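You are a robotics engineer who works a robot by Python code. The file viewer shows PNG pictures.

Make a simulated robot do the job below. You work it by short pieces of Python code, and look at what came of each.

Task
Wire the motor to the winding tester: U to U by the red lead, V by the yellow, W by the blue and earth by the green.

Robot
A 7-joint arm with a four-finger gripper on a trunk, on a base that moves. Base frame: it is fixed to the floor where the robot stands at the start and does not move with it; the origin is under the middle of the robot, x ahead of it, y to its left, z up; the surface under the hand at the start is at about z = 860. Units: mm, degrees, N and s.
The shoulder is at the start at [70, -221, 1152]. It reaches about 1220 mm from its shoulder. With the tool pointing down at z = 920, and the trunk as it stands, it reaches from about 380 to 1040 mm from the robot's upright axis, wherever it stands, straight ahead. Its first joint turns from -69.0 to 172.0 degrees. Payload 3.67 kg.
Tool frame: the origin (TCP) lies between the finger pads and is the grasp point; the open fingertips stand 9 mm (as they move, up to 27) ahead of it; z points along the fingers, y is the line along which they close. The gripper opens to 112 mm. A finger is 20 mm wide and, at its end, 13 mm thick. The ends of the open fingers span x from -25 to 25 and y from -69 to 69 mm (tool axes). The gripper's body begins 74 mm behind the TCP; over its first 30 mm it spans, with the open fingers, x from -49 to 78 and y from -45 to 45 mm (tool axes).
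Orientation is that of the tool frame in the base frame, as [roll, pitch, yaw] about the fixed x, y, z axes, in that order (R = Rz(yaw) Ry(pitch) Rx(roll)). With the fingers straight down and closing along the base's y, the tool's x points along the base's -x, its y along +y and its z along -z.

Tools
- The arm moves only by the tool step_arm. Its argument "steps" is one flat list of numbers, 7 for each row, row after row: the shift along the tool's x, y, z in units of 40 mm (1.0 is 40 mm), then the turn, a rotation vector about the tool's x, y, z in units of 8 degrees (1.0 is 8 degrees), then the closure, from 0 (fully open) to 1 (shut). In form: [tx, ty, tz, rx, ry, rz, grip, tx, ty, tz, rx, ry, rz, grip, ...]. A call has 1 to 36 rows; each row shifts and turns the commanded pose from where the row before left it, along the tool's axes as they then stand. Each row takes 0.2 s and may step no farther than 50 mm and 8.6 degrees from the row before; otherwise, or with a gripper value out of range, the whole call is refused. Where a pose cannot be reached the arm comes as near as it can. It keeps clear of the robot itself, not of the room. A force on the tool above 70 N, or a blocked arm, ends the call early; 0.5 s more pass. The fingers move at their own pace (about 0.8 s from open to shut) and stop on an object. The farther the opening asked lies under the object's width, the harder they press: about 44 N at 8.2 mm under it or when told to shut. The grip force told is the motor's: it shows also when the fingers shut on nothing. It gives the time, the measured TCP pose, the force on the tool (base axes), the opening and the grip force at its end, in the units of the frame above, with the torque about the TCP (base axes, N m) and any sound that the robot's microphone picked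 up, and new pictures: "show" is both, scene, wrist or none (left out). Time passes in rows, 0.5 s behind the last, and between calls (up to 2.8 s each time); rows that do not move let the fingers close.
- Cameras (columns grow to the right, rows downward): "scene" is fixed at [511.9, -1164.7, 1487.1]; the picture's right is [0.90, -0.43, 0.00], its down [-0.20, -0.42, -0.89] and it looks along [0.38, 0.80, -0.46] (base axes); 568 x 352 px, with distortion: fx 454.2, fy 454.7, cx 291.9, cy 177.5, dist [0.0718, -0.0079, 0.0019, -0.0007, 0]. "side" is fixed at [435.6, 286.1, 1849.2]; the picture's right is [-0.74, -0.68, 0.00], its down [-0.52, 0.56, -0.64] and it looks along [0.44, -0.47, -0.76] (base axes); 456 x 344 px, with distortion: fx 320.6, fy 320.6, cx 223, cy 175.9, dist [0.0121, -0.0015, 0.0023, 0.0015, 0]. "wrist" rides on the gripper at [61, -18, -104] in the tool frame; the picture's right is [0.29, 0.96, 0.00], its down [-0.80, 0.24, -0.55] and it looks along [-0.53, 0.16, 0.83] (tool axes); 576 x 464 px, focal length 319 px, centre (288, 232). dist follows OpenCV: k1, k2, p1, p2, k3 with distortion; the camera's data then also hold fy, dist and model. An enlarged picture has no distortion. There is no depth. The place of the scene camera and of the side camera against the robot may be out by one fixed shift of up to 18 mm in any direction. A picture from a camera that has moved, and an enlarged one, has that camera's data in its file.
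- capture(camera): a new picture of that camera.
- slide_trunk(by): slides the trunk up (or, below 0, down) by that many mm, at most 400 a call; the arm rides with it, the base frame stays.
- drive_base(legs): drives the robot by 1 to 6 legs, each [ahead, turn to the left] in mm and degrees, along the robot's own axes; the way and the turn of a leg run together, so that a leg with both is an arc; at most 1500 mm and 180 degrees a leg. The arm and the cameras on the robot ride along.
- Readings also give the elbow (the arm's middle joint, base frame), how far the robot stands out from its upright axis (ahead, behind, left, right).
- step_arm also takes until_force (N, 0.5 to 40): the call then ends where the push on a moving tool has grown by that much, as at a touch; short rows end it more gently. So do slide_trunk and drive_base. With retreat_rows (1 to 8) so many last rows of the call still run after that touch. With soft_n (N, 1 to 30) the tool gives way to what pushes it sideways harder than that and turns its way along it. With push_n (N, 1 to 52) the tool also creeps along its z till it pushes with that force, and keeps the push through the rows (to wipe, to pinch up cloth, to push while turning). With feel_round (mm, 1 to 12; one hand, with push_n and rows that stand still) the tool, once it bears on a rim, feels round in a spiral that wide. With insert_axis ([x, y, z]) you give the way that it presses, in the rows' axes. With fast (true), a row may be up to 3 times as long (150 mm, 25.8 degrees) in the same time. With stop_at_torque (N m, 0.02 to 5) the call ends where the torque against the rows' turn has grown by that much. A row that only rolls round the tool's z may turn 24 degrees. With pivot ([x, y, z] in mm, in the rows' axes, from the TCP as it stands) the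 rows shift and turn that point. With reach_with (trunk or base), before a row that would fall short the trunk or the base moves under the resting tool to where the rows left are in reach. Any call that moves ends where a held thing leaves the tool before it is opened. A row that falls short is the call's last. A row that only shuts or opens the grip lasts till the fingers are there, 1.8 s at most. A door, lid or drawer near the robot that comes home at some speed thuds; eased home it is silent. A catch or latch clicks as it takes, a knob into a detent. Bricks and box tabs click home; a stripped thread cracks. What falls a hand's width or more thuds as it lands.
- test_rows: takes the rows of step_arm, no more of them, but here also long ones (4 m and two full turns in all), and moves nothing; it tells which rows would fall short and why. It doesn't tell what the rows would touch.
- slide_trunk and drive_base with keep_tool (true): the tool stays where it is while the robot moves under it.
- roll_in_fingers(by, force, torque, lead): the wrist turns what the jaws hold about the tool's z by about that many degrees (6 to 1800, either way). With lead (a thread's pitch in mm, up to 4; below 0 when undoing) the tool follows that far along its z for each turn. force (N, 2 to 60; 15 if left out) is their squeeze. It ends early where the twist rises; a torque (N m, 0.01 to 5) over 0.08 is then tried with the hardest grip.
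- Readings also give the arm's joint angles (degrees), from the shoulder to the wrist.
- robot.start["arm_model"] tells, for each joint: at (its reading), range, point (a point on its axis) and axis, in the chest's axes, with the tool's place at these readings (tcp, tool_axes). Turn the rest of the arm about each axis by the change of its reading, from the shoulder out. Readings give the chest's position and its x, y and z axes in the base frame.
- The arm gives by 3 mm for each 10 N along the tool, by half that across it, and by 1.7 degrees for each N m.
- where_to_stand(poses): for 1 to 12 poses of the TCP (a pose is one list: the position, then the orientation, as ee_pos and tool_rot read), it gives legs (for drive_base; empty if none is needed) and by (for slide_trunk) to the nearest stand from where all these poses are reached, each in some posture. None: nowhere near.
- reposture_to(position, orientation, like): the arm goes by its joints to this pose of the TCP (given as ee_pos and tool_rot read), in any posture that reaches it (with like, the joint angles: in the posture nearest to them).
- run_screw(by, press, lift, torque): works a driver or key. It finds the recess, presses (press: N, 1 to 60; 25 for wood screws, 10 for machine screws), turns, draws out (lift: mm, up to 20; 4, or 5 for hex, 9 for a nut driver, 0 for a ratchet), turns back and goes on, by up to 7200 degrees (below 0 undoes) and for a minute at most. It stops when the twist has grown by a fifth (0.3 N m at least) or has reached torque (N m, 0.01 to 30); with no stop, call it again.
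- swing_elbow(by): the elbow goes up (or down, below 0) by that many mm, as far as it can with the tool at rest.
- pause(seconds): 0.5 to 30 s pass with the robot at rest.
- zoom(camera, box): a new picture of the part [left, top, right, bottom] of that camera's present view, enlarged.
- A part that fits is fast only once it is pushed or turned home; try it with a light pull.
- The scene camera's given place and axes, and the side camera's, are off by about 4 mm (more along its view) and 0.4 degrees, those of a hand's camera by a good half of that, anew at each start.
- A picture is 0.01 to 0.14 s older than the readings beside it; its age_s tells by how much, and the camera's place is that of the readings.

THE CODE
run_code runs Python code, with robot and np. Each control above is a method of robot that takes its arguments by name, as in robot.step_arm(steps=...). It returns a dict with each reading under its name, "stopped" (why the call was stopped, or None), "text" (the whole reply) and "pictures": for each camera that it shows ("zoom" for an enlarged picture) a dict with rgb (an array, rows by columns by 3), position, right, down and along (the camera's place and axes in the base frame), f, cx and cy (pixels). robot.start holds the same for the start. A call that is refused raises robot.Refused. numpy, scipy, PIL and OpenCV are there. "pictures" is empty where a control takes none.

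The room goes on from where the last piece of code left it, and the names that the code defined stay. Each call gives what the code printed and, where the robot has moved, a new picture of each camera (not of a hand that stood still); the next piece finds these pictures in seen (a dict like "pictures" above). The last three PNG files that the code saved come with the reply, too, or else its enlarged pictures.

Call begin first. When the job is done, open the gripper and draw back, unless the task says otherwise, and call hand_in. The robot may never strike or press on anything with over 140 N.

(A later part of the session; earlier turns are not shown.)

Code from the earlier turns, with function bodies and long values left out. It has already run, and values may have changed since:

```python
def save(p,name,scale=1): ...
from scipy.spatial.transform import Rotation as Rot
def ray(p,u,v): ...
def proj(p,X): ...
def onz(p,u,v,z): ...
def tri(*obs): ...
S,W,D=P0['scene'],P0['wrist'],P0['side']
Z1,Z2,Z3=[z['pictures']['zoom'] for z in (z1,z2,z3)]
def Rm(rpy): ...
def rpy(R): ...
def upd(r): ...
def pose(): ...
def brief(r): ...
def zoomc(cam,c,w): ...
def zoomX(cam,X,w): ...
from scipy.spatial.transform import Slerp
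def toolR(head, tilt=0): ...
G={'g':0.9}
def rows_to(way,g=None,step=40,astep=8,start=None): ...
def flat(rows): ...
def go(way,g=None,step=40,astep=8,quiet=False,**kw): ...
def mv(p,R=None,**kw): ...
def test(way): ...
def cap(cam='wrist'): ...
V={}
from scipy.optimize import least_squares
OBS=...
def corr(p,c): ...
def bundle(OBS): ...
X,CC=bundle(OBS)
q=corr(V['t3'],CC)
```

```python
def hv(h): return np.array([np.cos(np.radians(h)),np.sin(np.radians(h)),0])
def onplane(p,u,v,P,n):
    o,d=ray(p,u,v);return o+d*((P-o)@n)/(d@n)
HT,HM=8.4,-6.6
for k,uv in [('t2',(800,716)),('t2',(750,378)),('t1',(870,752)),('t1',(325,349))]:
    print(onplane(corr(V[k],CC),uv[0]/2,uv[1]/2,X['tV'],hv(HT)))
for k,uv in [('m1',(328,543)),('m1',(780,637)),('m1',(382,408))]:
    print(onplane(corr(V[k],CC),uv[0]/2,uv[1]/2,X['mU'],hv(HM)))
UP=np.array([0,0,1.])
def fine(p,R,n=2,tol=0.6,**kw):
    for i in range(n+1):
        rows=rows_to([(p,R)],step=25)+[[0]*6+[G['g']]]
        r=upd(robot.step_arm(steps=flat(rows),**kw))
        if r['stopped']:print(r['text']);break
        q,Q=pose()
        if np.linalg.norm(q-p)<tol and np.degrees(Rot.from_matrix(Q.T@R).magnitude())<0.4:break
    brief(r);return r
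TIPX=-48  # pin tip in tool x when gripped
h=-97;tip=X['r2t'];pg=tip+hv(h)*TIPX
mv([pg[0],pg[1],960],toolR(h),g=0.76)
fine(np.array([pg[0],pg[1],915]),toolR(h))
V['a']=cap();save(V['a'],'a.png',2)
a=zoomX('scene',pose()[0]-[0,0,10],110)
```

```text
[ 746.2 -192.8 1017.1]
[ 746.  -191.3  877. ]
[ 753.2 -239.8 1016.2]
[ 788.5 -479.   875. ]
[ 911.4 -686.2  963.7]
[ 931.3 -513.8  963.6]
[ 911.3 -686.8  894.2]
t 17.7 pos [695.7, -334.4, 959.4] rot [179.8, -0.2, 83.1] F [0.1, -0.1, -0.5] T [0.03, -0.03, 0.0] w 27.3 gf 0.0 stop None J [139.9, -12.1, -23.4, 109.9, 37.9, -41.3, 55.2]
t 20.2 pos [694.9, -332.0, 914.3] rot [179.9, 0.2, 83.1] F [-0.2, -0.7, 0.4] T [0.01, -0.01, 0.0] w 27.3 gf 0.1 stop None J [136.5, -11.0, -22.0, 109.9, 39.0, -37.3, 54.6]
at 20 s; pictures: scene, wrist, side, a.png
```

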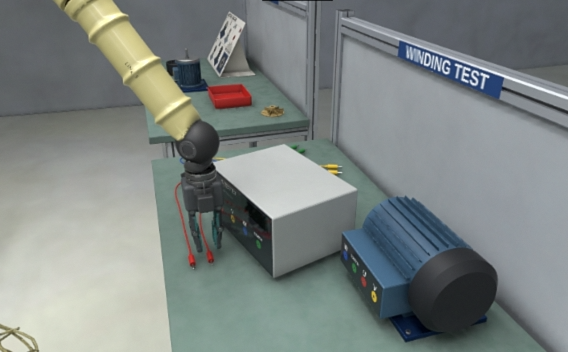

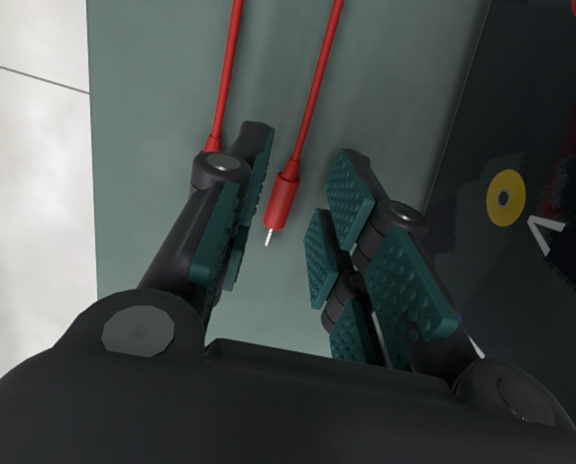

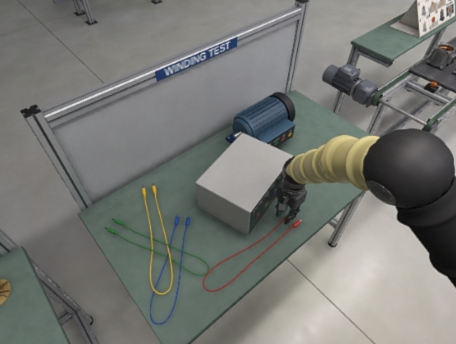

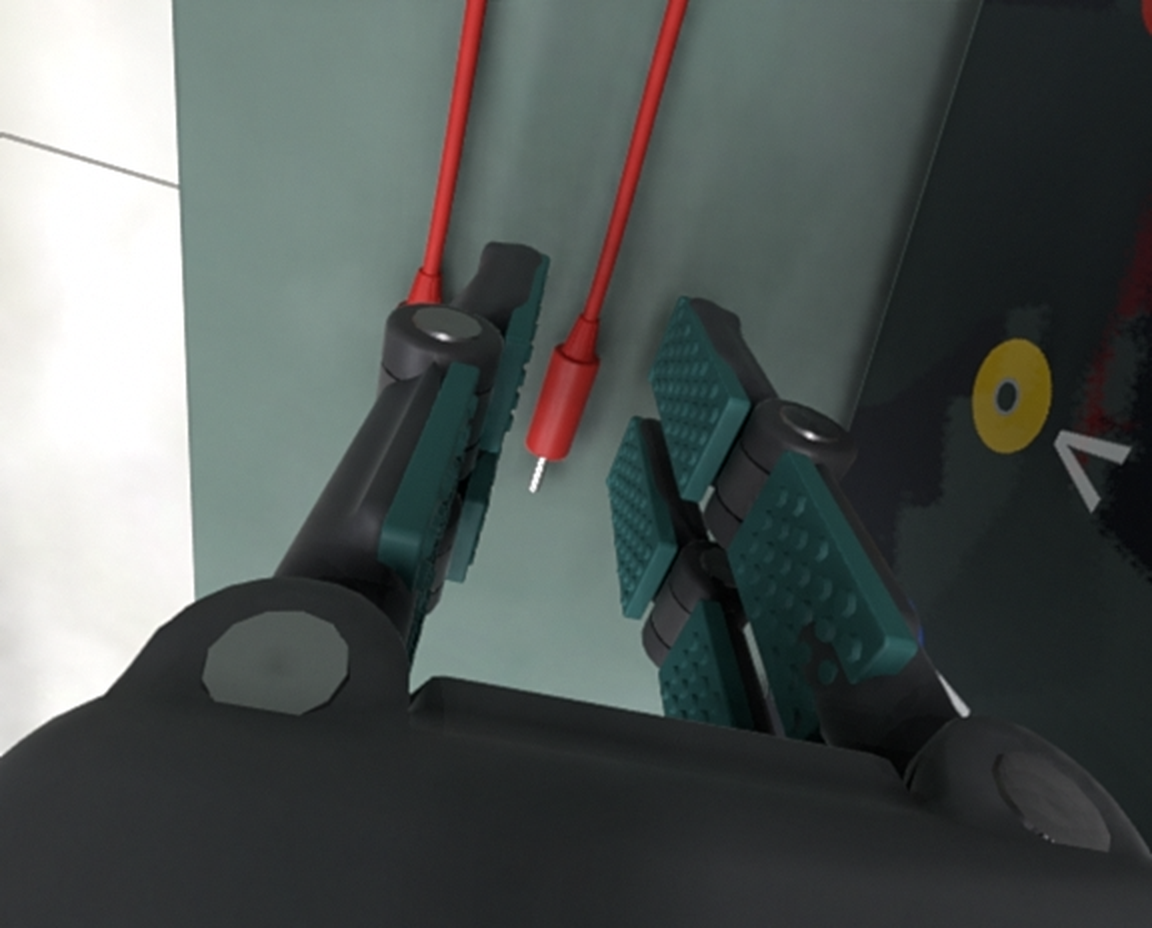

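```python
def totool(P):
    p,R=pose();return R.T@(np.array(P)-p)
q=corr(V['a'],CC)
for uv in [(533,491),(546,455),(577,356)]:print(totool(onz(q,uv[0]/2,uv[1]/2,869.7)))
mv([pg[0],pg[1],897],toolR(h),step=15)
r=mv([pg[0],pg[1],884],toolR(h),step=1.5,until_force=4);print(r['text'])
```

```text
[-50.3   1.5  44.8]
[-37.1   1.8  44.7]
[-5.7  1.4 44.6]
t 21.0 pos [693.9, -331.9, 897.1] rot [-179.5, -0.4, 82.8] F [-0.2, -0.4, -0.1] T [0.05, -0.07, 0.02] w 27.3 gf 0.0 stop None J [135.1, -9.9, -21.4, 109.7, 39.5, -36.3, 54.4]
t: 23.2
ee_pos: [694.9, -333.7, 887.6]
tool_rot: [179.8, 0.0, 82.9]
wrist_force: [-0.6, 0.7, 1.0]
ft_torque: [0.02, 0.0, 0.02]
grip_width: 27.3
grasp_force: 0.4
joint angles: [134.4, -9.5, -21.0, 109.7, 39.9, -34.7, 53.9]
elbow: [463.2, -147.9, 1489.6]
joints allow a turn about the tool's z of: [50.0, -310.0]
trunk travel left (down, up): [-600.0, 240.0]
robot x, y, heading: [-2.2, 3.8, -0.4]
stands out: [765.0, 280.0, 300.0, 404.0]
chest position: [0.2, -0.0, 1151.8]
chest axes: [[1.0, 0.0, -0.0001], [0.0, 1.0, 0.0002], [0.0001, -0.0002, 1.0]]
stopped in row 8: the force on the tool changed by as much as was asked; the commanded pose now lies on the row's line, as far along as the tool got
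t 23.2 pos [694.9, -333.7, 887.6] rot [179.8, 0.0, 82.9] F [-0.6, 0.7, 1.0] T [0.02, 0.0, 0.02] w 27.3 gf 0.4 stop stopped in row 8: the force on the tool changed by as much as was asked; the commanded pose now lies on the row's line, as far along as the tool got J [134.4, -9.5, -21.0, 109.7, 39.9, -34.7, 53.9]
t: 23.2
ee_pos: [694.9, -333.7, 887.6]
tool_rot: [179.8, 0.0, 82.9]
wrist_force: [-0.6, 0.7, 1.0]
ft_torque: [0.02, 0.0, 0.02]
grip_width: 27.3
grasp_force: 0.4
joint angles: [134.4, -9.5, -21.0, 109.7, 39.9, -34.7, 53.9]
elbow: [463.2, -147.9, 1489.6]
joints allow a turn about the tool's z of: [50.0, -310.0]
trunk travel left (down, up): [-600.0, 240.0]
robot x, y, heading: [-2.2, 3.8, -0.4]
stands out: [765.0, 280.0, 300.0, 404.0]
chest position: [0.2, -0.0, 1151.8]
chest axes: [[1.0, 0.0, -0.0001], [0.0, 1.0, 0.0002], [0.0001, -0.0002, 1.0]]
stopped in row 8: the force on the tool changed by as much as was asked; the commanded pose now lies on the row's line, as far along as the tool got
at 23 s; pictures: scene, wrist, side
```

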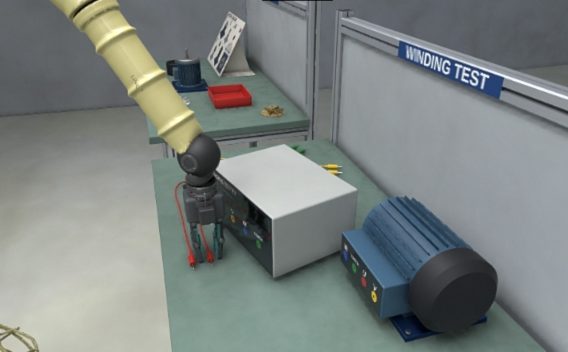

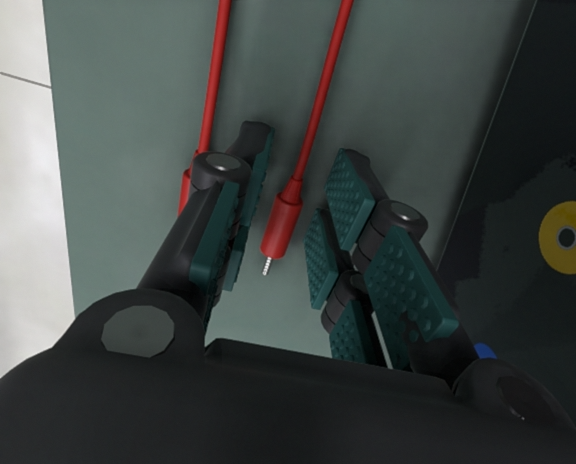

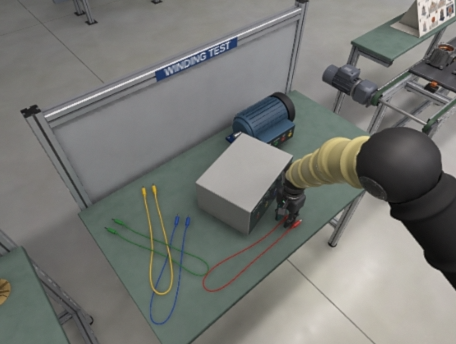

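```python
def ontool(p,u,v,z):
    P,R=pose();return totool(onplane(p,u,v,P+R[:,2]*z,R[:,2]))
def rel(d,n=1,g=None,base=True,**kw):
    if g is not None:G['g']=g
    R=pose()[1];d=np.array(d,float);d=R.T@d if base else d
    r=upd(robot.step_arm(steps=flat([list(d/n/40)+[0,0,0,G['g']]]*n),**kw));brief(r);return r
q=corr(seen['wrist'],CC)
for uv in [(265,274),(273,255),(288,201)]:print(ontool(q,*uv,20.5))
rel([0,0,1.0])
rel([0,0,0],g=1.0)
V['b']=cap()
rel([0,0,30],n=3)
w=robot.zoom(camera='wrist',box=[220,160,360,300])['pictures']['zoom']
a=zoomX('scene',pose()[0]-[0,0,10],100)
b=zoomX('side',pose()[0]-[0,0,10],76)
```

```text
[-46.3   1.1  20.5]
[-33.3   1.8  20.5]
[-2.7  0.2 20.5]
t 23.7 pos [695.1, -333.9, 888.6] rot [179.8, 0.0, 82.9] F [-0.1, 0.0, -0.1] T [0.0, -0.01, 0.01] w 27.3 gf 0.1 stop None J [134.4, -9.6, -21.1, 109.7, 39.8, -34.7, 54.0]
t 24.8 pos [695.2, -333.5, 888.5] rot [179.8, 0.0, 82.9] F [0.4, -0.6, 0.5] T [-0.03, 0.02, -0.02] w 12.6 gf 43.5 stop None J [134.4, -9.6, -21.0, 109.7, 39.8, -34.7, 54.0]
t 25.8 pos [695.1, -333.7, 918.9] rot [179.8, 0.0, 82.9] F [0.3, 0.2, -0.3] T [0.01, 0.0, 0.02] w 12.6 gf 43.8 stop None J [136.9, -10.6, -21.9, 110.1, 38.8, -37.3, 54.8]
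at 26 s; pictures: scene, wrist, side, 047_zoom.png, 048_zoom.png, 049_zoom.png
```

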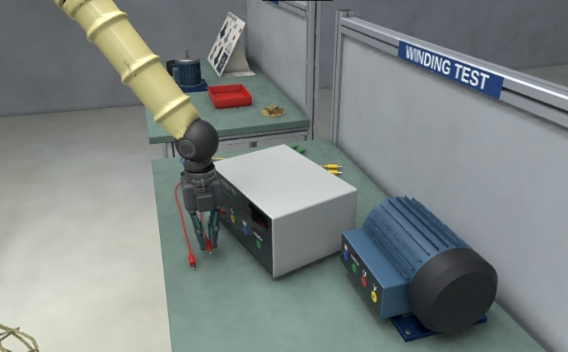

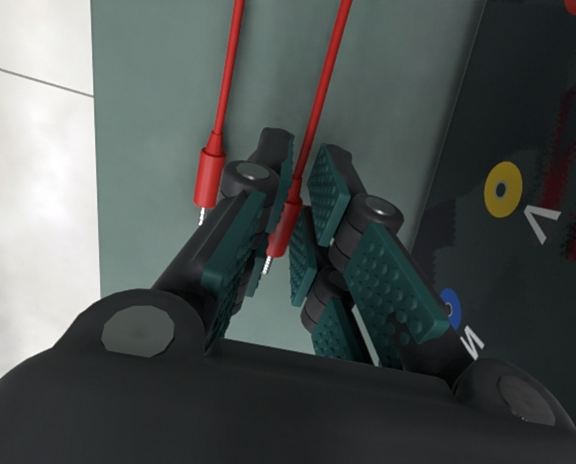

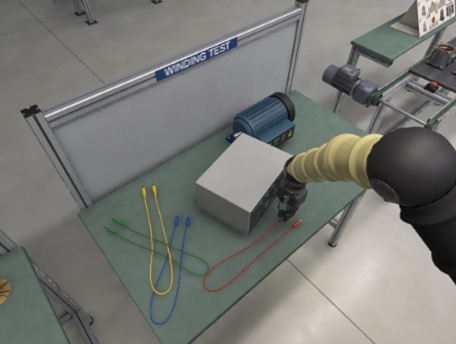

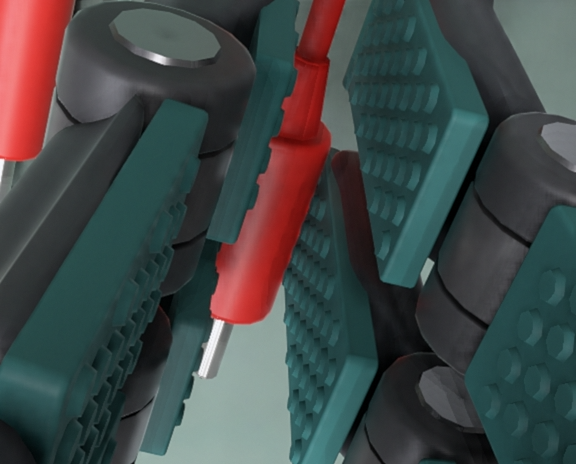

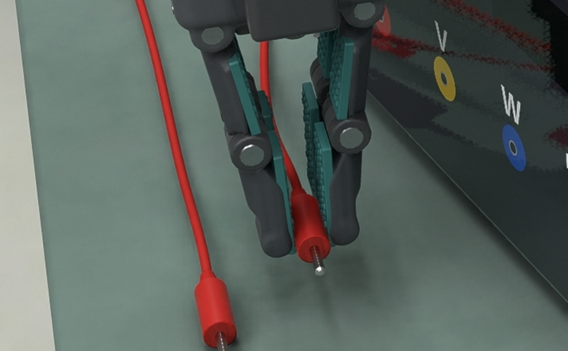

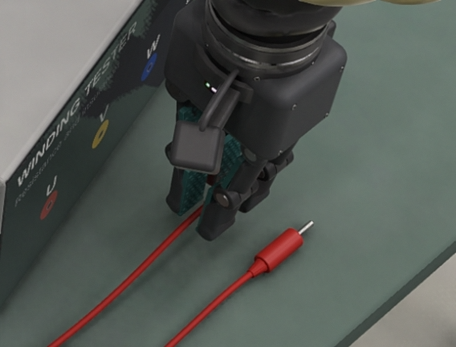

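```python
TIP=np.array([-46.5,0,21.5])
def at(S,h,back,tip=None,tilt=0):
    tip=TIP if tip is None else tip
    R=toolR(h,tilt);return np.array(S)-hv(h)*back-R@tip,R
go([([690,-450,945],toolR(-85)),([720,-560,945],toolR(-50)),([790,-605,945],toolR(HM))],step=25,astep=6)
fine(*at(X['mU'],HM,15))
def wz(): return robot.zoom(camera='wrist',box=[205,215,325,311])['pictures']['zoom']
w=wz()
a=zoomX('scene',X['mU']-hv(HM)*20+UP*10,95)
a2=zoomX('scene',pose()[0]+UP*70,200)
```

```text
t 30.2 pos [791.5, -604.6, 944.8] rot [-179.8, 0.1, 173.8] F [0.0, 0.8, -0.7] T [-0.01, -0.02, 0.03] w 12.6 gf 43.8 stop None J [133.0, 22.6, -17.0, 79.6, -2.9, -49.3, -19.8]
t 33.3 pos [858.0, -612.6, 943.5] rot [180.0, -0.2, 173.7] F [-0.3, 0.6, 0.3] T [-0.02, 0.0, -0.01] w 12.6 gf 43.6 stop None J [125.5, 22.8, -13.8, 65.8, -1.7, -56.6, -19.2]
at 36 s; pictures: scene, wrist, side, 055_zoom.png, 056_zoom.png, 057_zoom.png
```

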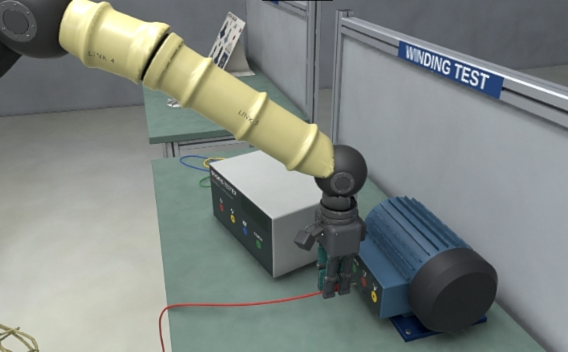

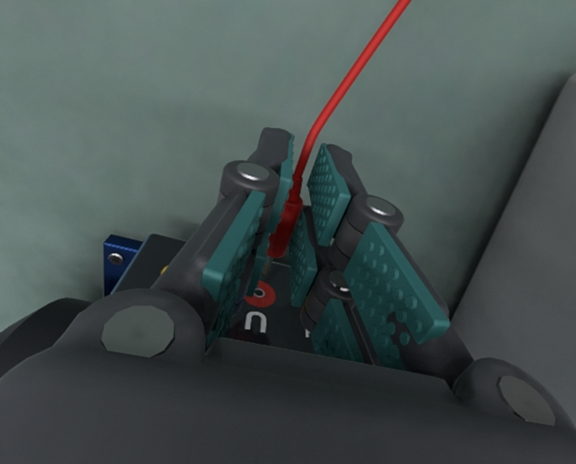

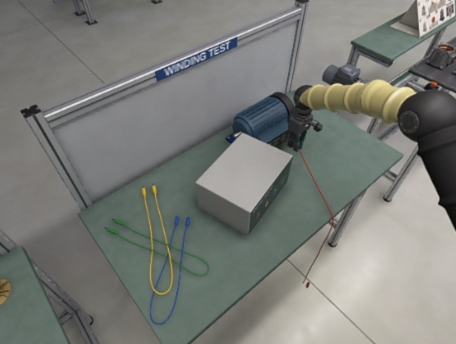

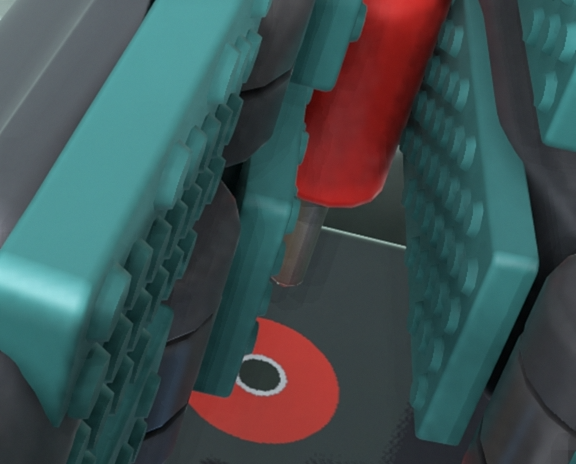

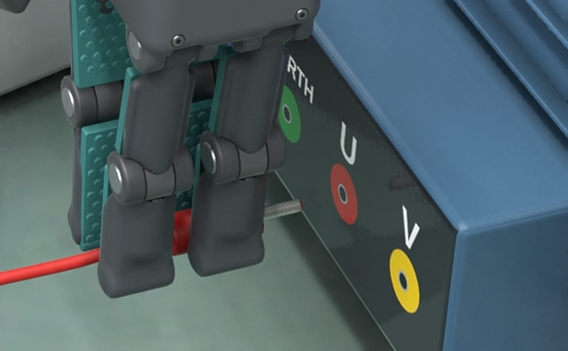

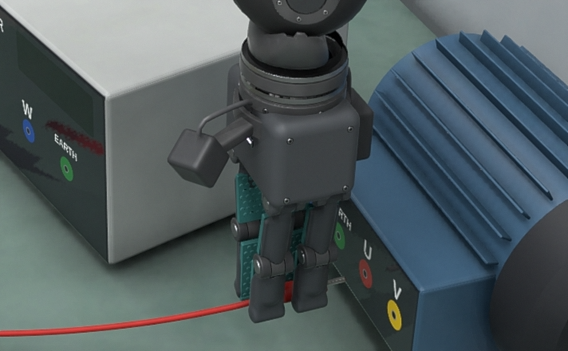

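```python
def plen(p,pts,z=863):
    P=np.array([onz(p,*a,z) for a in pts]);return P,np.linalg.norm(np.diff(P,axis=0),axis=1).sum()
LP=dict(red=[(420,104),(398,121),(360,154),(320,189),(280,224),(255,242),(238,246),(226,238),(226,222),(240,203),(270,183),(320,157),(355,132),(384,106),(404,89)],
yel=[(105,37),(110,58),(118,100),(123,150),(120,200),(123,232),(133,247),(145,251),(157,243),(163,220),(160,180),(150,135),(138,90),(129,54),(125,32)],
blu=[(174,93),(169,117),(158,160),(143,205),(126,250),(120,285),(124,303),(136,310),(152,302),(166,275),(176,230),(183,170),(188,135),(193,118),(196,94)],
grn=[(44,103),(68,115),(110,137),(160,158),(200,175),(226,187),(235,200),(230,211),(215,214),(195,205),(160,183),(120,164),(80,146),(54,131),(30,121)])
for k,v in LP.items():
    P,L=plen(Z2,v);print(k,L,P[[0,1,7,-2,-1],:2].round().tolist())
# table edge from wrist pictures
for k,uv in [('t4',(517,0)),('t4',(300,295)),('t1',(833,0)),('t1',(1152,277)),('t2',(1020,0))]:print('edge',onz(corr(V[k],CC),uv[0]/2,uv[1]/2,862))
print('dangling', ray(seen['side'],307,285), onz(seen['side'],333,222,860), onz(seen['scene'],166,308,860))
# scene camera offset from the sockets
for n,uv in [('tU',(185,131)),('tE',(248,192)),('mU',(424,254))]:print(n,proj(Z1,X[n]),uv)
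test([([760,-600,980],toolR(-20)),([640,-480,1300],toolR(-60)),([640,-470,1620],toolR(-70)),([740,-120,1620],toolR(-90))])
test([([760,-600,980],toolR(-20)),([640,-480,1300],toolR(-60,20)),([640,-470,1620],toolR(-70,40)),([740,-120,1620],toolR(-80,40))])
```

```text
red 877.9511286472675 [[650.0, -366.0], [659.0, -309.0], [736.0, 48.0], [696.0, -318.0], [690.0, -373.0]]
yel 916.0606519450267 [[1195.0, -75.0], [1147.0, -49.0], [813.0, 147.0], [1127.0, -80.0], [1176.0, -110.0]]
blu 787.2483465197689 [[997.0, -79.0], [965.0, -38.0], [757.0, 213.0], [932.0, -66.0], [965.0, -105.0]]
grn 827.0303734678191 [[1155.0, 96.0], [1102.0, 82.0], [762.0, 12.0], [1093.0, 118.0], [1141.0, 135.0]]
edge [ 597.7 -301.8  862. ]
edge [ 580.4 -439.4  862. ]
edge [ 590.1 -354.   862. ]
edge [ 611.9 -180.8  862. ]
edge [ 617.4 -142.7  862. ]
dangling (array([ 435.6,  286.1, 1849.2]), array([ 0.1, -0.4, -0.9])) [ 563.8 -435.1  860. ] [ 580.1 -462.5  860. ]
tU [180.1 128.2] (185, 131)
tE [242.6 189.8] (248, 192)
mU [423.4 252.7] (424, 254)
every row is in reach
every row is in reach
at 40 s; pictures: scene, wrist, side
```

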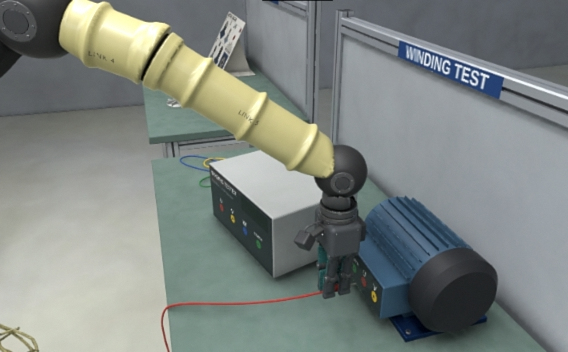

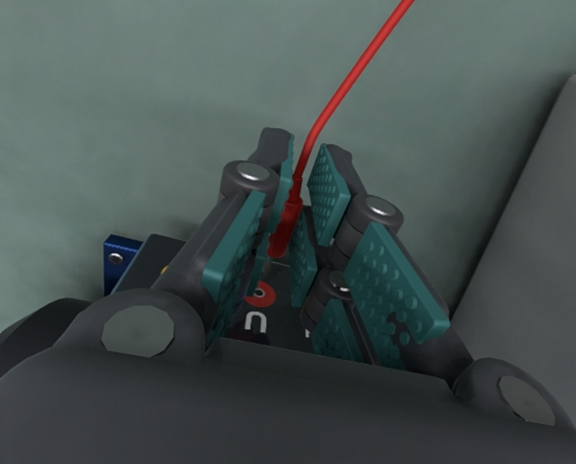

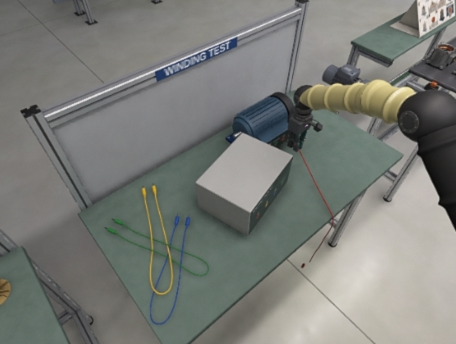

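```python
test([([790,-600,970],toolR(-15)),([680,-480,1250],toolR(-60,20)),([670,-420,1560],toolR(-70,45)),([720,-350,1760],toolR(-70,55)),([740,60,1760],toolR(-70,55)),([700,-800,960],toolR(-80,0))])
go([([790,-600,970],toolR(-15)),([680,-480,1250],toolR(-60,20))],step=20,astep=4)
go([([660,-440,1560],toolR(-70,45))],step=15,astep=4)
```

```text
would fall short: row 11, 12, 13 (row 11: the arm would meet the robot's body; short by 13.0 mm and 0.0 degrees; another posture of the arm reaches the last pose; with reach_with the robot looks for a place from which the rows are in reach)
t 49.0 pos [679.0, -479.4, 1249.3] rot [179.9, 20.4, 119.8] F [0.2, 0.0, -0.7] T [-0.01, -0.02, 0.01] w 12.6 gf 43.9 stop None J [159.3, -11.5, -33.7, 104.1, 13.0, -47.2, 26.3]
t: 52.4
ee_pos: [668.8, -455.5, 1433.2]
tool_rot: [-179.3, 34.9, 114.5]
wrist_force: [0.0, -0.4, -0.9]
ft_torque: [-0.01, 0.03, -0.01]
grip_width: 12.6
grasp_force: 43.7
joint angles: [169.6, -13.8, -28.5, 95.4, -7.6, -55.7, 45.8]
elbow: [194.6, -113.5, 1649.7]
out of reach, approached as far as the arm can: row 13 (row 13: the arm would meet the robot's body; short by 8.0 mm and 1.0 degrees)
joints allow a turn about the tool's z of: [0.0, -210.0]
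trunk travel left (down, up): [-600.0, 240.0]
robot x, y, heading: [-2.2, 3.8, -0.4]
stands out: [700.0, 280.0, 300.0, 496.0]
chest position: [0.4, 0.8, 1151.7]
chest axes: [[1.0, 0.0, -0.0005], [0.0, 1.0, 0.0004], [0.0005, -0.0004, 1.0]]
t 52.4 pos [668.8, -455.5, 1433.2] rot [-179.3, 34.9, 114.5] F [0.0, -0.4, -0.9] T [-0.01, 0.03, -0.01] w 12.6 gf 43.7 stop None J [169.6, -13.8, -28.5, 95.4, -7.6, -55.7, 45.8]
at 53 s; pictures: scene, wrist, side
```

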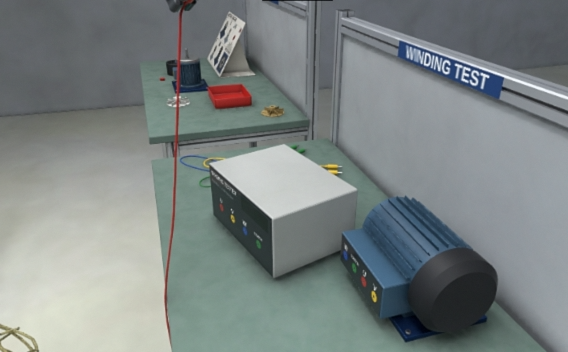

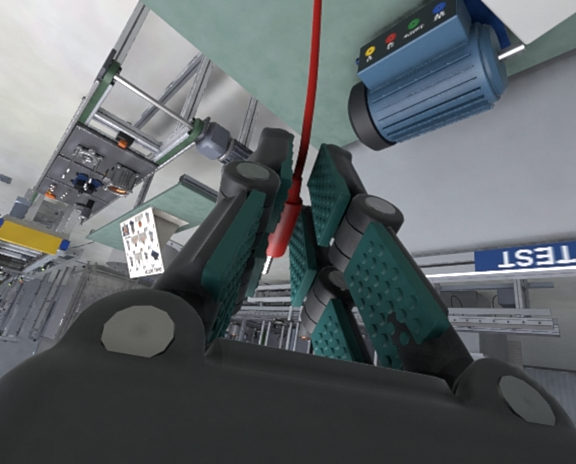

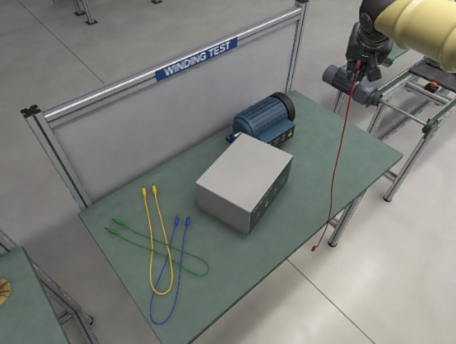

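```python
r=upd(robot.slide_trunk(by=220,until_force=6));brief(r)
for tl in (35,50,65):
  for hh in (-60,-30,0):
    print(tl,hh,end=' ');test([([720,-420,1760],toolR(hh,tl)),([760,60,1760],toolR(hh,tl))])
```

```text
t 71.0 pos [669.1, -455.4, 1653.0] rot [-179.3, 34.9, 114.5] F [-0.1, -0.5, 0.0] T [0.01, 0.02, 0.0] w 12.6 gf 44.0 stop None J [169.5, -13.9, -28.6, 95.3, -7.5, -55.9, 45.6]
35 -60 would fall short: row 2, 3, 4, 5 (row 2: the arm would meet the robot's body; short by 10.0 mm and 0.0 degrees; another posture of the arm reaches the last pose; with reach_with the robot looks for a place from which the rows are in reach)
35 -30 would fall short: row 1, 2, 3, 4, 5, 6 (row 1: the arm would meet the robot's body; short by 62.0 mm and 18.0 degrees; another posture of the arm reaches the last pose; with reach_with the robot looks for a place from which the rows are in reach)
35 0 would fall short: row 1, 2, 3, 4, 5, 6, 7 (row 1: the arm would meet the robot's body; short by 41.0 mm and 22.0 degrees; another posture of the arm reaches the last pose; with reach_with the robot looks for a place from which the rows are in reach)
50 -60 would fall short: row 1, 2, 3, 4, 5 (row 1: the arm would meet the robot's body; short by 124.0 mm and 16.0 degrees; another posture of the arm reaches the last pose; with reach_with the robot looks for a place from which the rows are in reach)
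50 -30 would fall short: row 1, 2, 3, 4, 5, 6 (row 1: the arm would meet the robot's body; short by 62.0 mm and 19.0 degrees; another posture of the arm reaches the last pose; with reach_with the robot looks for a place from which the rows are in reach)
50 0 would fall short: row 1, 2, 3, 4, 5, 6, 7 (row 1: the arm would meet the robot's body; short by 41.0 mm and 22.0 degrees; another posture of the arm reaches the last pose; with reach_with the robot looks for a place from which the rows are in reach)
65 -60 would fall short: row 1, 2, 3, 4, 5, 6 (row 1: the arm would meet the robot's body; short by 62.0 mm and 16.0 degrees; another posture of the arm reaches the last pose; with reach_with the robot looks for a place from which the rows are in reach)
65 -30 would fall short: row 1, 2, 3, 4, 5, 6 (row 1: the arm would meet the robot's body; short by 62.0 mm and 24.0 degrees; another posture of the arm reaches the last pose; with reach_with the robot looks for a place from which the rows are in reach)
65 0 would fall short: row 1, 2, 3, 4, 5, 6, 7 (row 1: the arm would meet the robot's body; short by 41.0 mm and 24.0 degrees; another posture of the arm reaches the last pose; with reach_with the robot looks for a place from which the rows are in reach)
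at 71 s; pictures: scene, wrist, side
```

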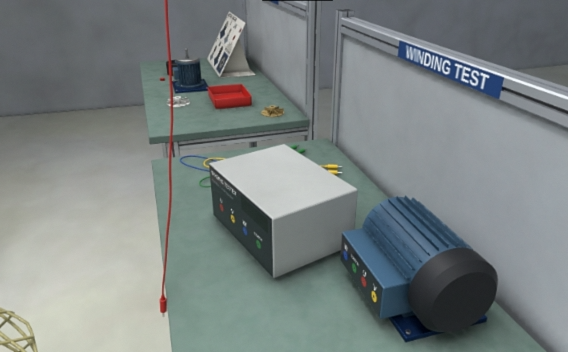

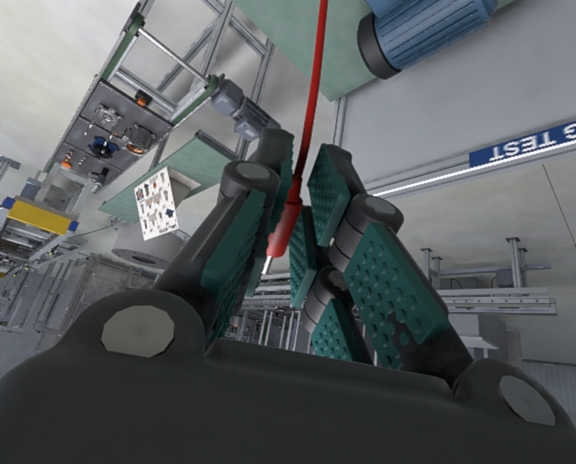

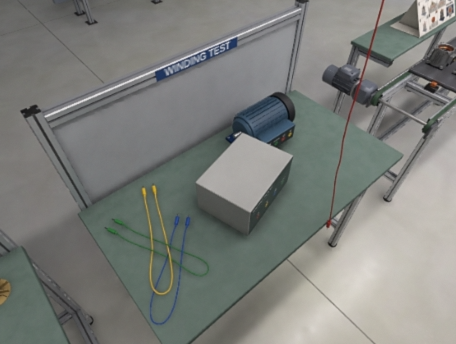

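```python
def tst(way):
    t=robot.test_rows(steps=flat(rows_to(way,step=120,astep=25)))['text'];return t[:130]
for x in (730,790):
  for tl in (0,15,35):
    for hh in (-90,-65):
      print(x,tl,hh,tst([([x,-420,1720],toolR(hh,tl)),([x+20,100,1720],toolR(hh,tl))]))
print(tri((seen['scene'],163,313),(seen['side'],327,228)))
```

```text
730 0 -90 every row is in reach
730 0 -65 every row is in reach
730 15 -90 would fall short: row 7 (row 7: the arm would meet the robot's body; short by 59.0 mm and 0.0 degrees; another posture of the arm 
730 15 -65 every row is in reach
730 35 -90 would fall short: row 6 (row 6: the arm would meet the robot's body; short by 80.0 mm and 0.0 degrees; no clear posture reaches th
730 35 -65 would fall short: row 6 (row 6: the arm would meet the robot's body; short by 20.0 mm and 0.0 degrees; no clear posture reaches th
790 0 -90 would fall short: row 7 (row 7: the arm would meet the robot's body; short by 23.0 mm and 0.0 degrees; another posture of the arm 
790 0 -65 every row is in reach
790 15 -90 would fall short: row 7 (row 7: the arm would meet the robot's body; short by 71.0 mm and 0.0 degrees; no clear posture reaches th
790 15 -65 would fall short: row 7 (row 7: the arm would meet the robot's body; short by 59.0 mm and 0.0 degrees; another posture of the arm 
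790 35 -90 would fall short: row 6, 7 (row 6: the arm would meet the robot's body; short by 10.0 mm and 0.0 degrees; no clear posture reaches
790 35 -65 would fall short: row 7 (row 7: the arm would meet the robot's body; short by 81.0 mm and 0.0 degrees; no clear posture reaches th
(array([ 574.3, -427.7,  818.5]), array([2.2, 2.2]))
at 71 s; pictures: scene, wrist, side
```

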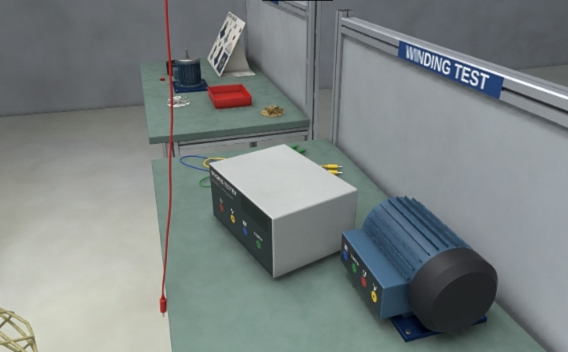

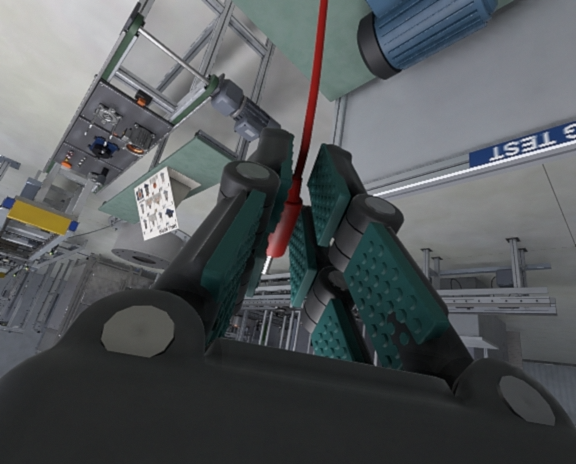

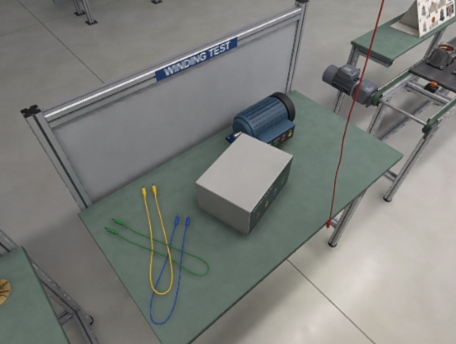

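```python
w1=[([655,-455,1655],toolR(-65,0)),([655,-455,1705],None)]
print(tst(w1))
go(w1,step=6,astep=3)
robot.pause(seconds=2)
a=zoomX('scene',[620,-400,880],140)
b=zoomX('side',[620,-400,880],110)
```

```text
every row is in reach
t 75.8 pos [654.3, -455.4, 1706.6] rot [180.0, 0.1, 115.1] F [1.0, 0.1, -0.6] T [0.0, 0.02, -0.02] w 12.6 gf 43.4 stop None J [167.2, 2.6, -24.5, 74.6, 3.0, -92.5, 40.5]
at 80 s; pictures: scene, wrist, side, 093_zoom.png, 094_zoom.png
```

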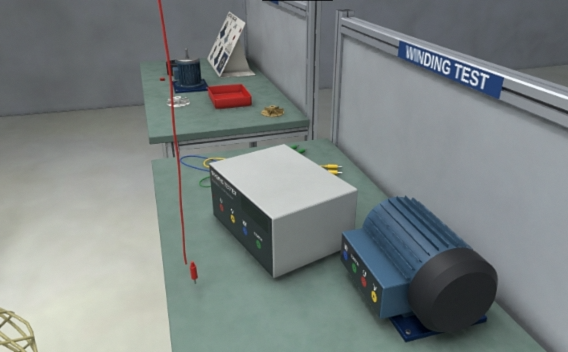

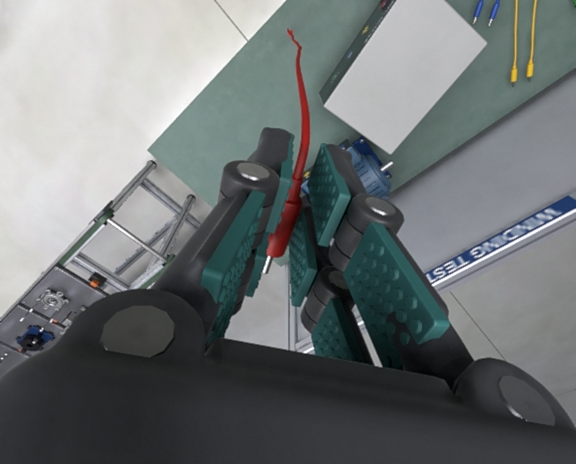

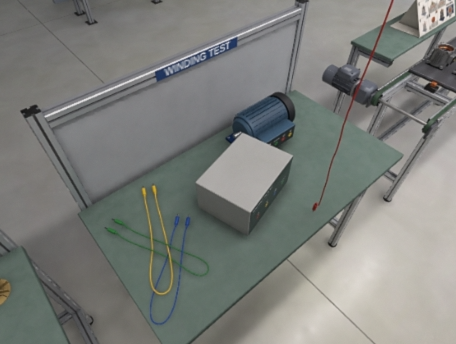

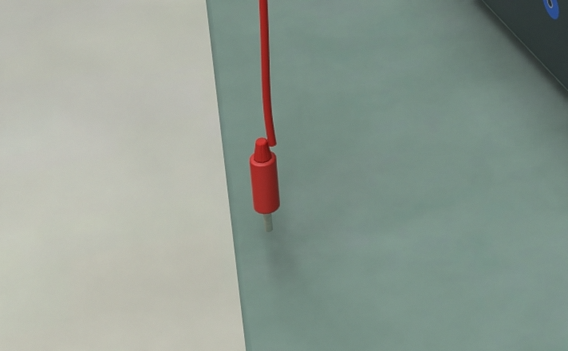

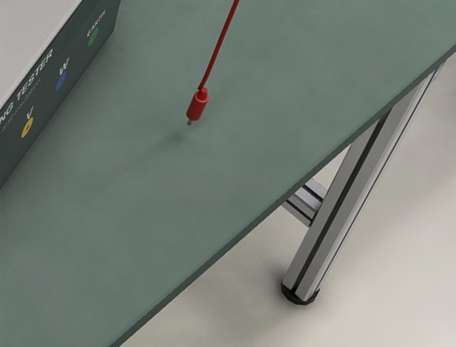

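```python
def smooth(way,n,g=None,**kw):
    # way: list of (p,R); smooth time law along the polyline
    p0,R0=pose();Ps=[p0];Rs=[R0]
    for p,R in way:
        Ps.append(np.array(p,float) if p is not None else Ps[-1]);Rs.append(R if R is not None else Rs[-1])
    L=[0]
    for i in range(1,len(Ps)):L.append(L[-1]+max(np.linalg.norm(Ps[i]-Ps[i-1]),4*np.degrees(Rot.from_matrix(Rs[i-1].T@Rs[i]).magnitude()),1e-3))
    L=np.array(L)/L[-1];sl=Slerp(L,Rot.from_matrix(Rs));Ps=np.array(Ps)
    s=np.linspace(0,1,n+1)[1:];s=np.clip(0.5-0.5*np.cos(np.pi*s),0,1)
    return go([(np.array([np.interp(u,L,Ps[:,k]) for k in range(3)]),sl(u).as_matrix()) for u in s],g=g,step=49,astep=8.4,**kw)
w1=[([690,-250,1705],None),([738,50,1700],None)]
print(tst(w1))
smooth(w1,34)
for i in range(4):
    s=cap('scene');d=cap('side');save(np.hstack([s['rgb'][:344],d['rgb']]),f'k{i%3}.png');robot.pause(seconds=0.5)
```

```text
every row is in reach
t 91.3 pos [737.2, 48.3, 1701.7] rot [180.0, 0.1, 115.1] F [-0.1, -0.3, 0.0] T [0.02, 0.01, 0.0] w 12.6 gf 43.7 stop None J [158.0, -10.7, 17.0, 59.1, 3.1, -96.6, 84.9]
at 99 s; pictures: scene, wrist, side, k1.png, k2.png, k0.png
```

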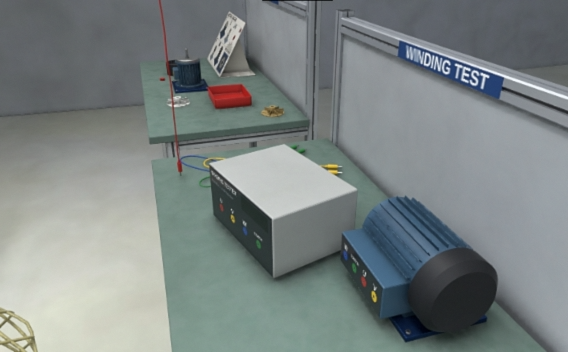

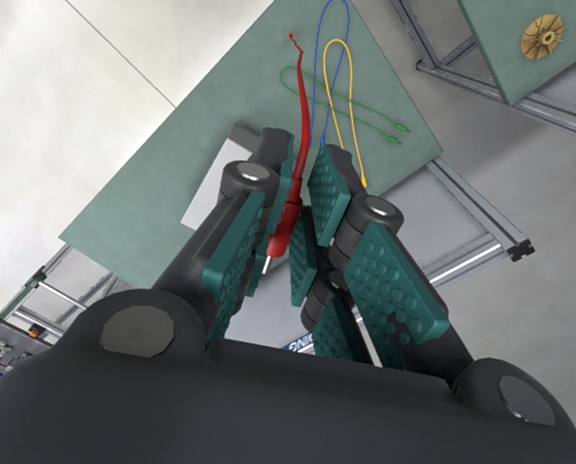

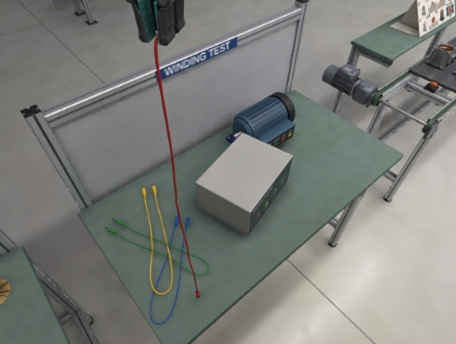

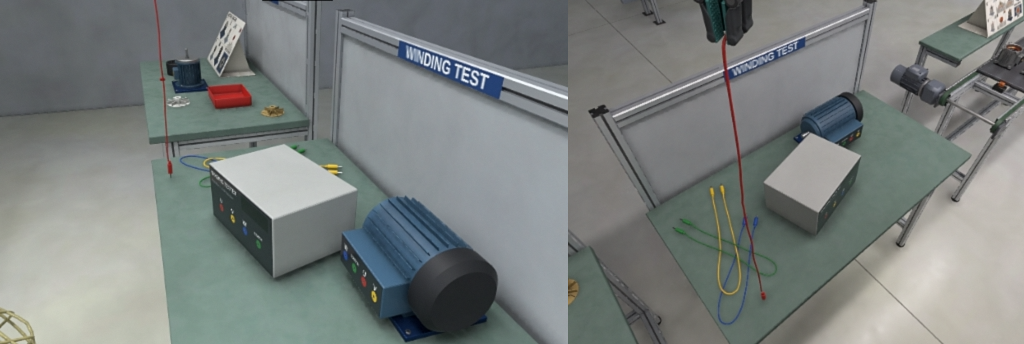

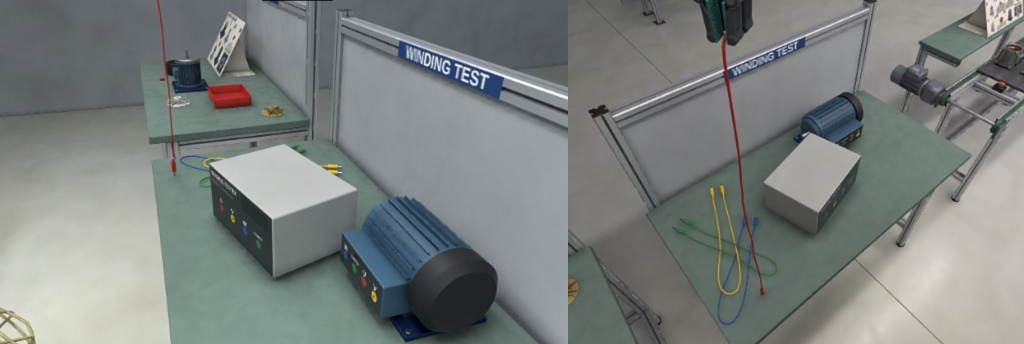

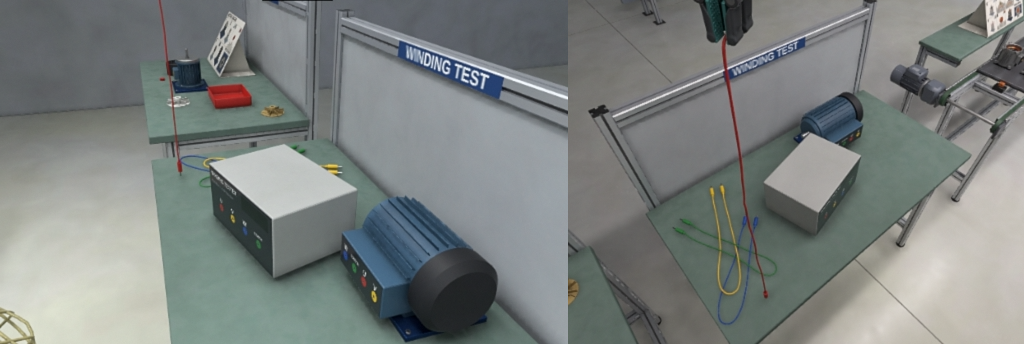

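```python
w1=[([742,20,1668],None),([735,-130,1560],toolR(-70)),([715,-330,1380],toolR(-75))]
w2=[([700,-560,1160],toolR(-80)),([690,-740,1010],toolR(-85))]
print(tst(w1+w2))
smooth(w1,36)
```

```text
every row is in reach
t 106.3 pos [715.4, -328.5, 1378.2] rot [180.0, -0.5, 105.0] F [-0.3, 0.1, 0.0] T [-0.01, -0.02, -0.01] w 12.6 gf 43.6 stop None J [158.2, 10.4, -2.8, 101.1, -9.8, -56.8, 73.9]
at 107 s; pictures: scene, wrist, side
```

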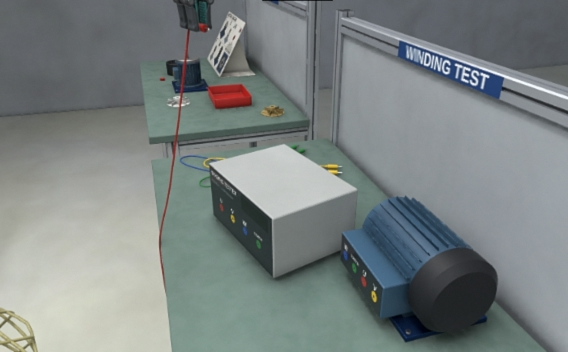

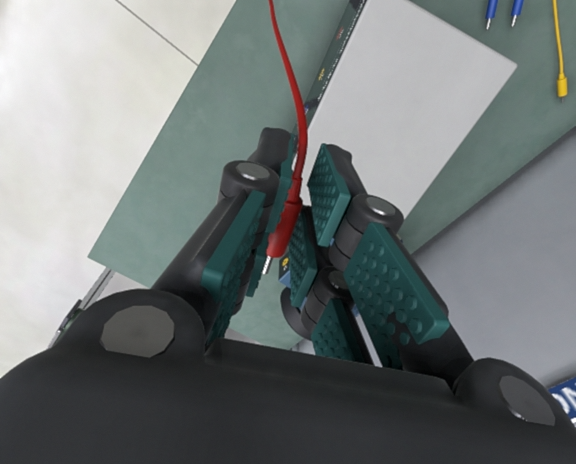

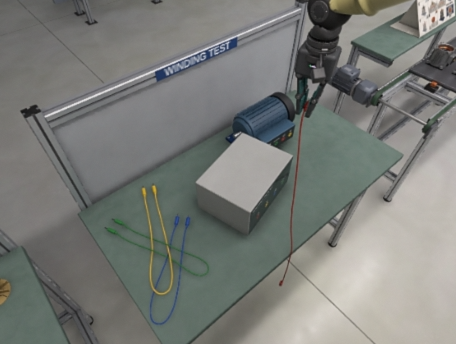

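```python
w1=[([670,-330,1500],toolR(-55)),([672,-380,1705],toolR(-45))]
print(tst(w1))
smooth(w1,36)
for p,hh,tl in [([820,-740,1700],-10,0),([820,-740,1715],-10,30),([800,-720,1715],-10,20),([780,-720,1700],-10,0),([820,-740,1720],-20,45)]:
    print(p,hh,tl,tst([(p,toolR(hh,tl))]))
for a in [(400,155),(295,92),(380,175),(350,128)]:print(onz(D,*a,860))
print(tri((S,497,285),(D,287,92)))
```

```text
every row is in reach
t 115.1 pos [672.8, -377.9, 1705.9] rot [-179.8, 0.2, 134.8] F [0.2, 0.0, -0.2] T [0.01, 0.01, -0.04] w 12.6 gf 43.8 stop None J [168.8, 22.0, 12.3, 76.1, -24.1, -96.3, 51.0]
[820, -740, 1700] -10 0 would fall short: row 4 (row 4: joint 6 at its end (1 is at the shoulder); short by 91.0 mm and 8.0 degrees; no clear posture reac
[820, -740, 1715] -10 30 every row is in reach
[800, -720, 1715] -10 20 every row is in reach
[780, -720, 1700] -10 0 would fall short: row 3 (row 3: joint 6 at its end (1 is at the shoulder); short by 39.0 mm and 4.0 degrees; no clear posture reac
[820, -740, 1720] -20 45 every row is in reach
[ 527.  -921.9  860. ]
[1111.2 -995.9  860. ]
[ 539.2 -758.9  860. ]
[ 766.4 -934.8  860. ]
(array([1044.3, -792.5, 1000.3]), array([2.3, 2.3]))
at 118 s; pictures: scene, wrist, side
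```

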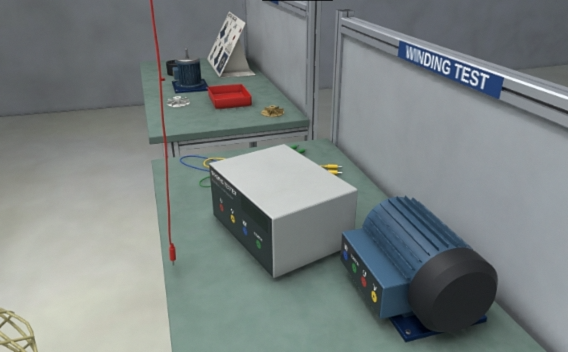

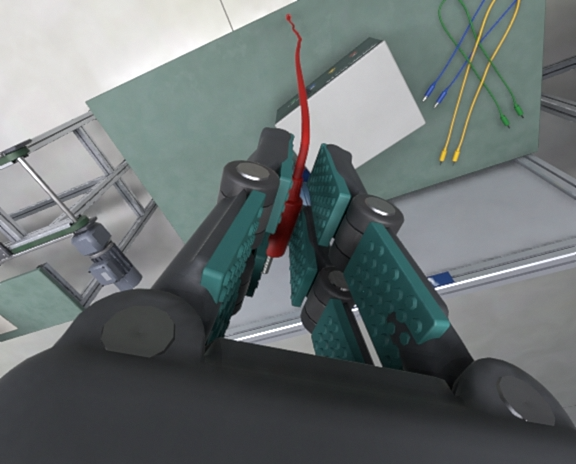

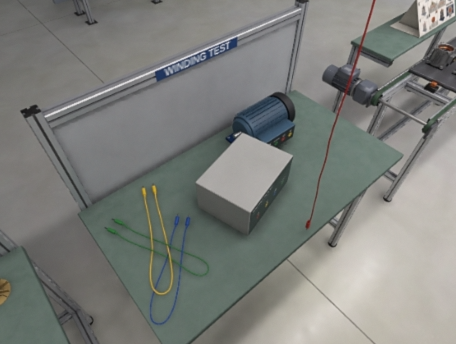

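```python
w1=[([730,-620,1722],toolR(-25,20)),([835,-770,1728],toolR(-10,35))]
print(tst(w1))
smooth(w1,34)
def redtip(s,d,guess):
    pass
a=zoomX('scene',[780,-740,900],200)
b=zoomX('side',[780,-740,900],120)
```

```text
every row is in reach
t 128.9 pos [836.0, -770.6, 1728.2] rot [-179.9, 35.2, 170.0] F [1.1, -0.8, -1.5] T [-0.01, 0.01, -0.01] w 12.6 gf 43.4 stop None J [145.6, 38.1, 20.9, 29.2, -38.4, -79.3, -14.9]
at 131 s; pictures: scene, wrist, side, 124_zoom.png, 125_zoom.png
```

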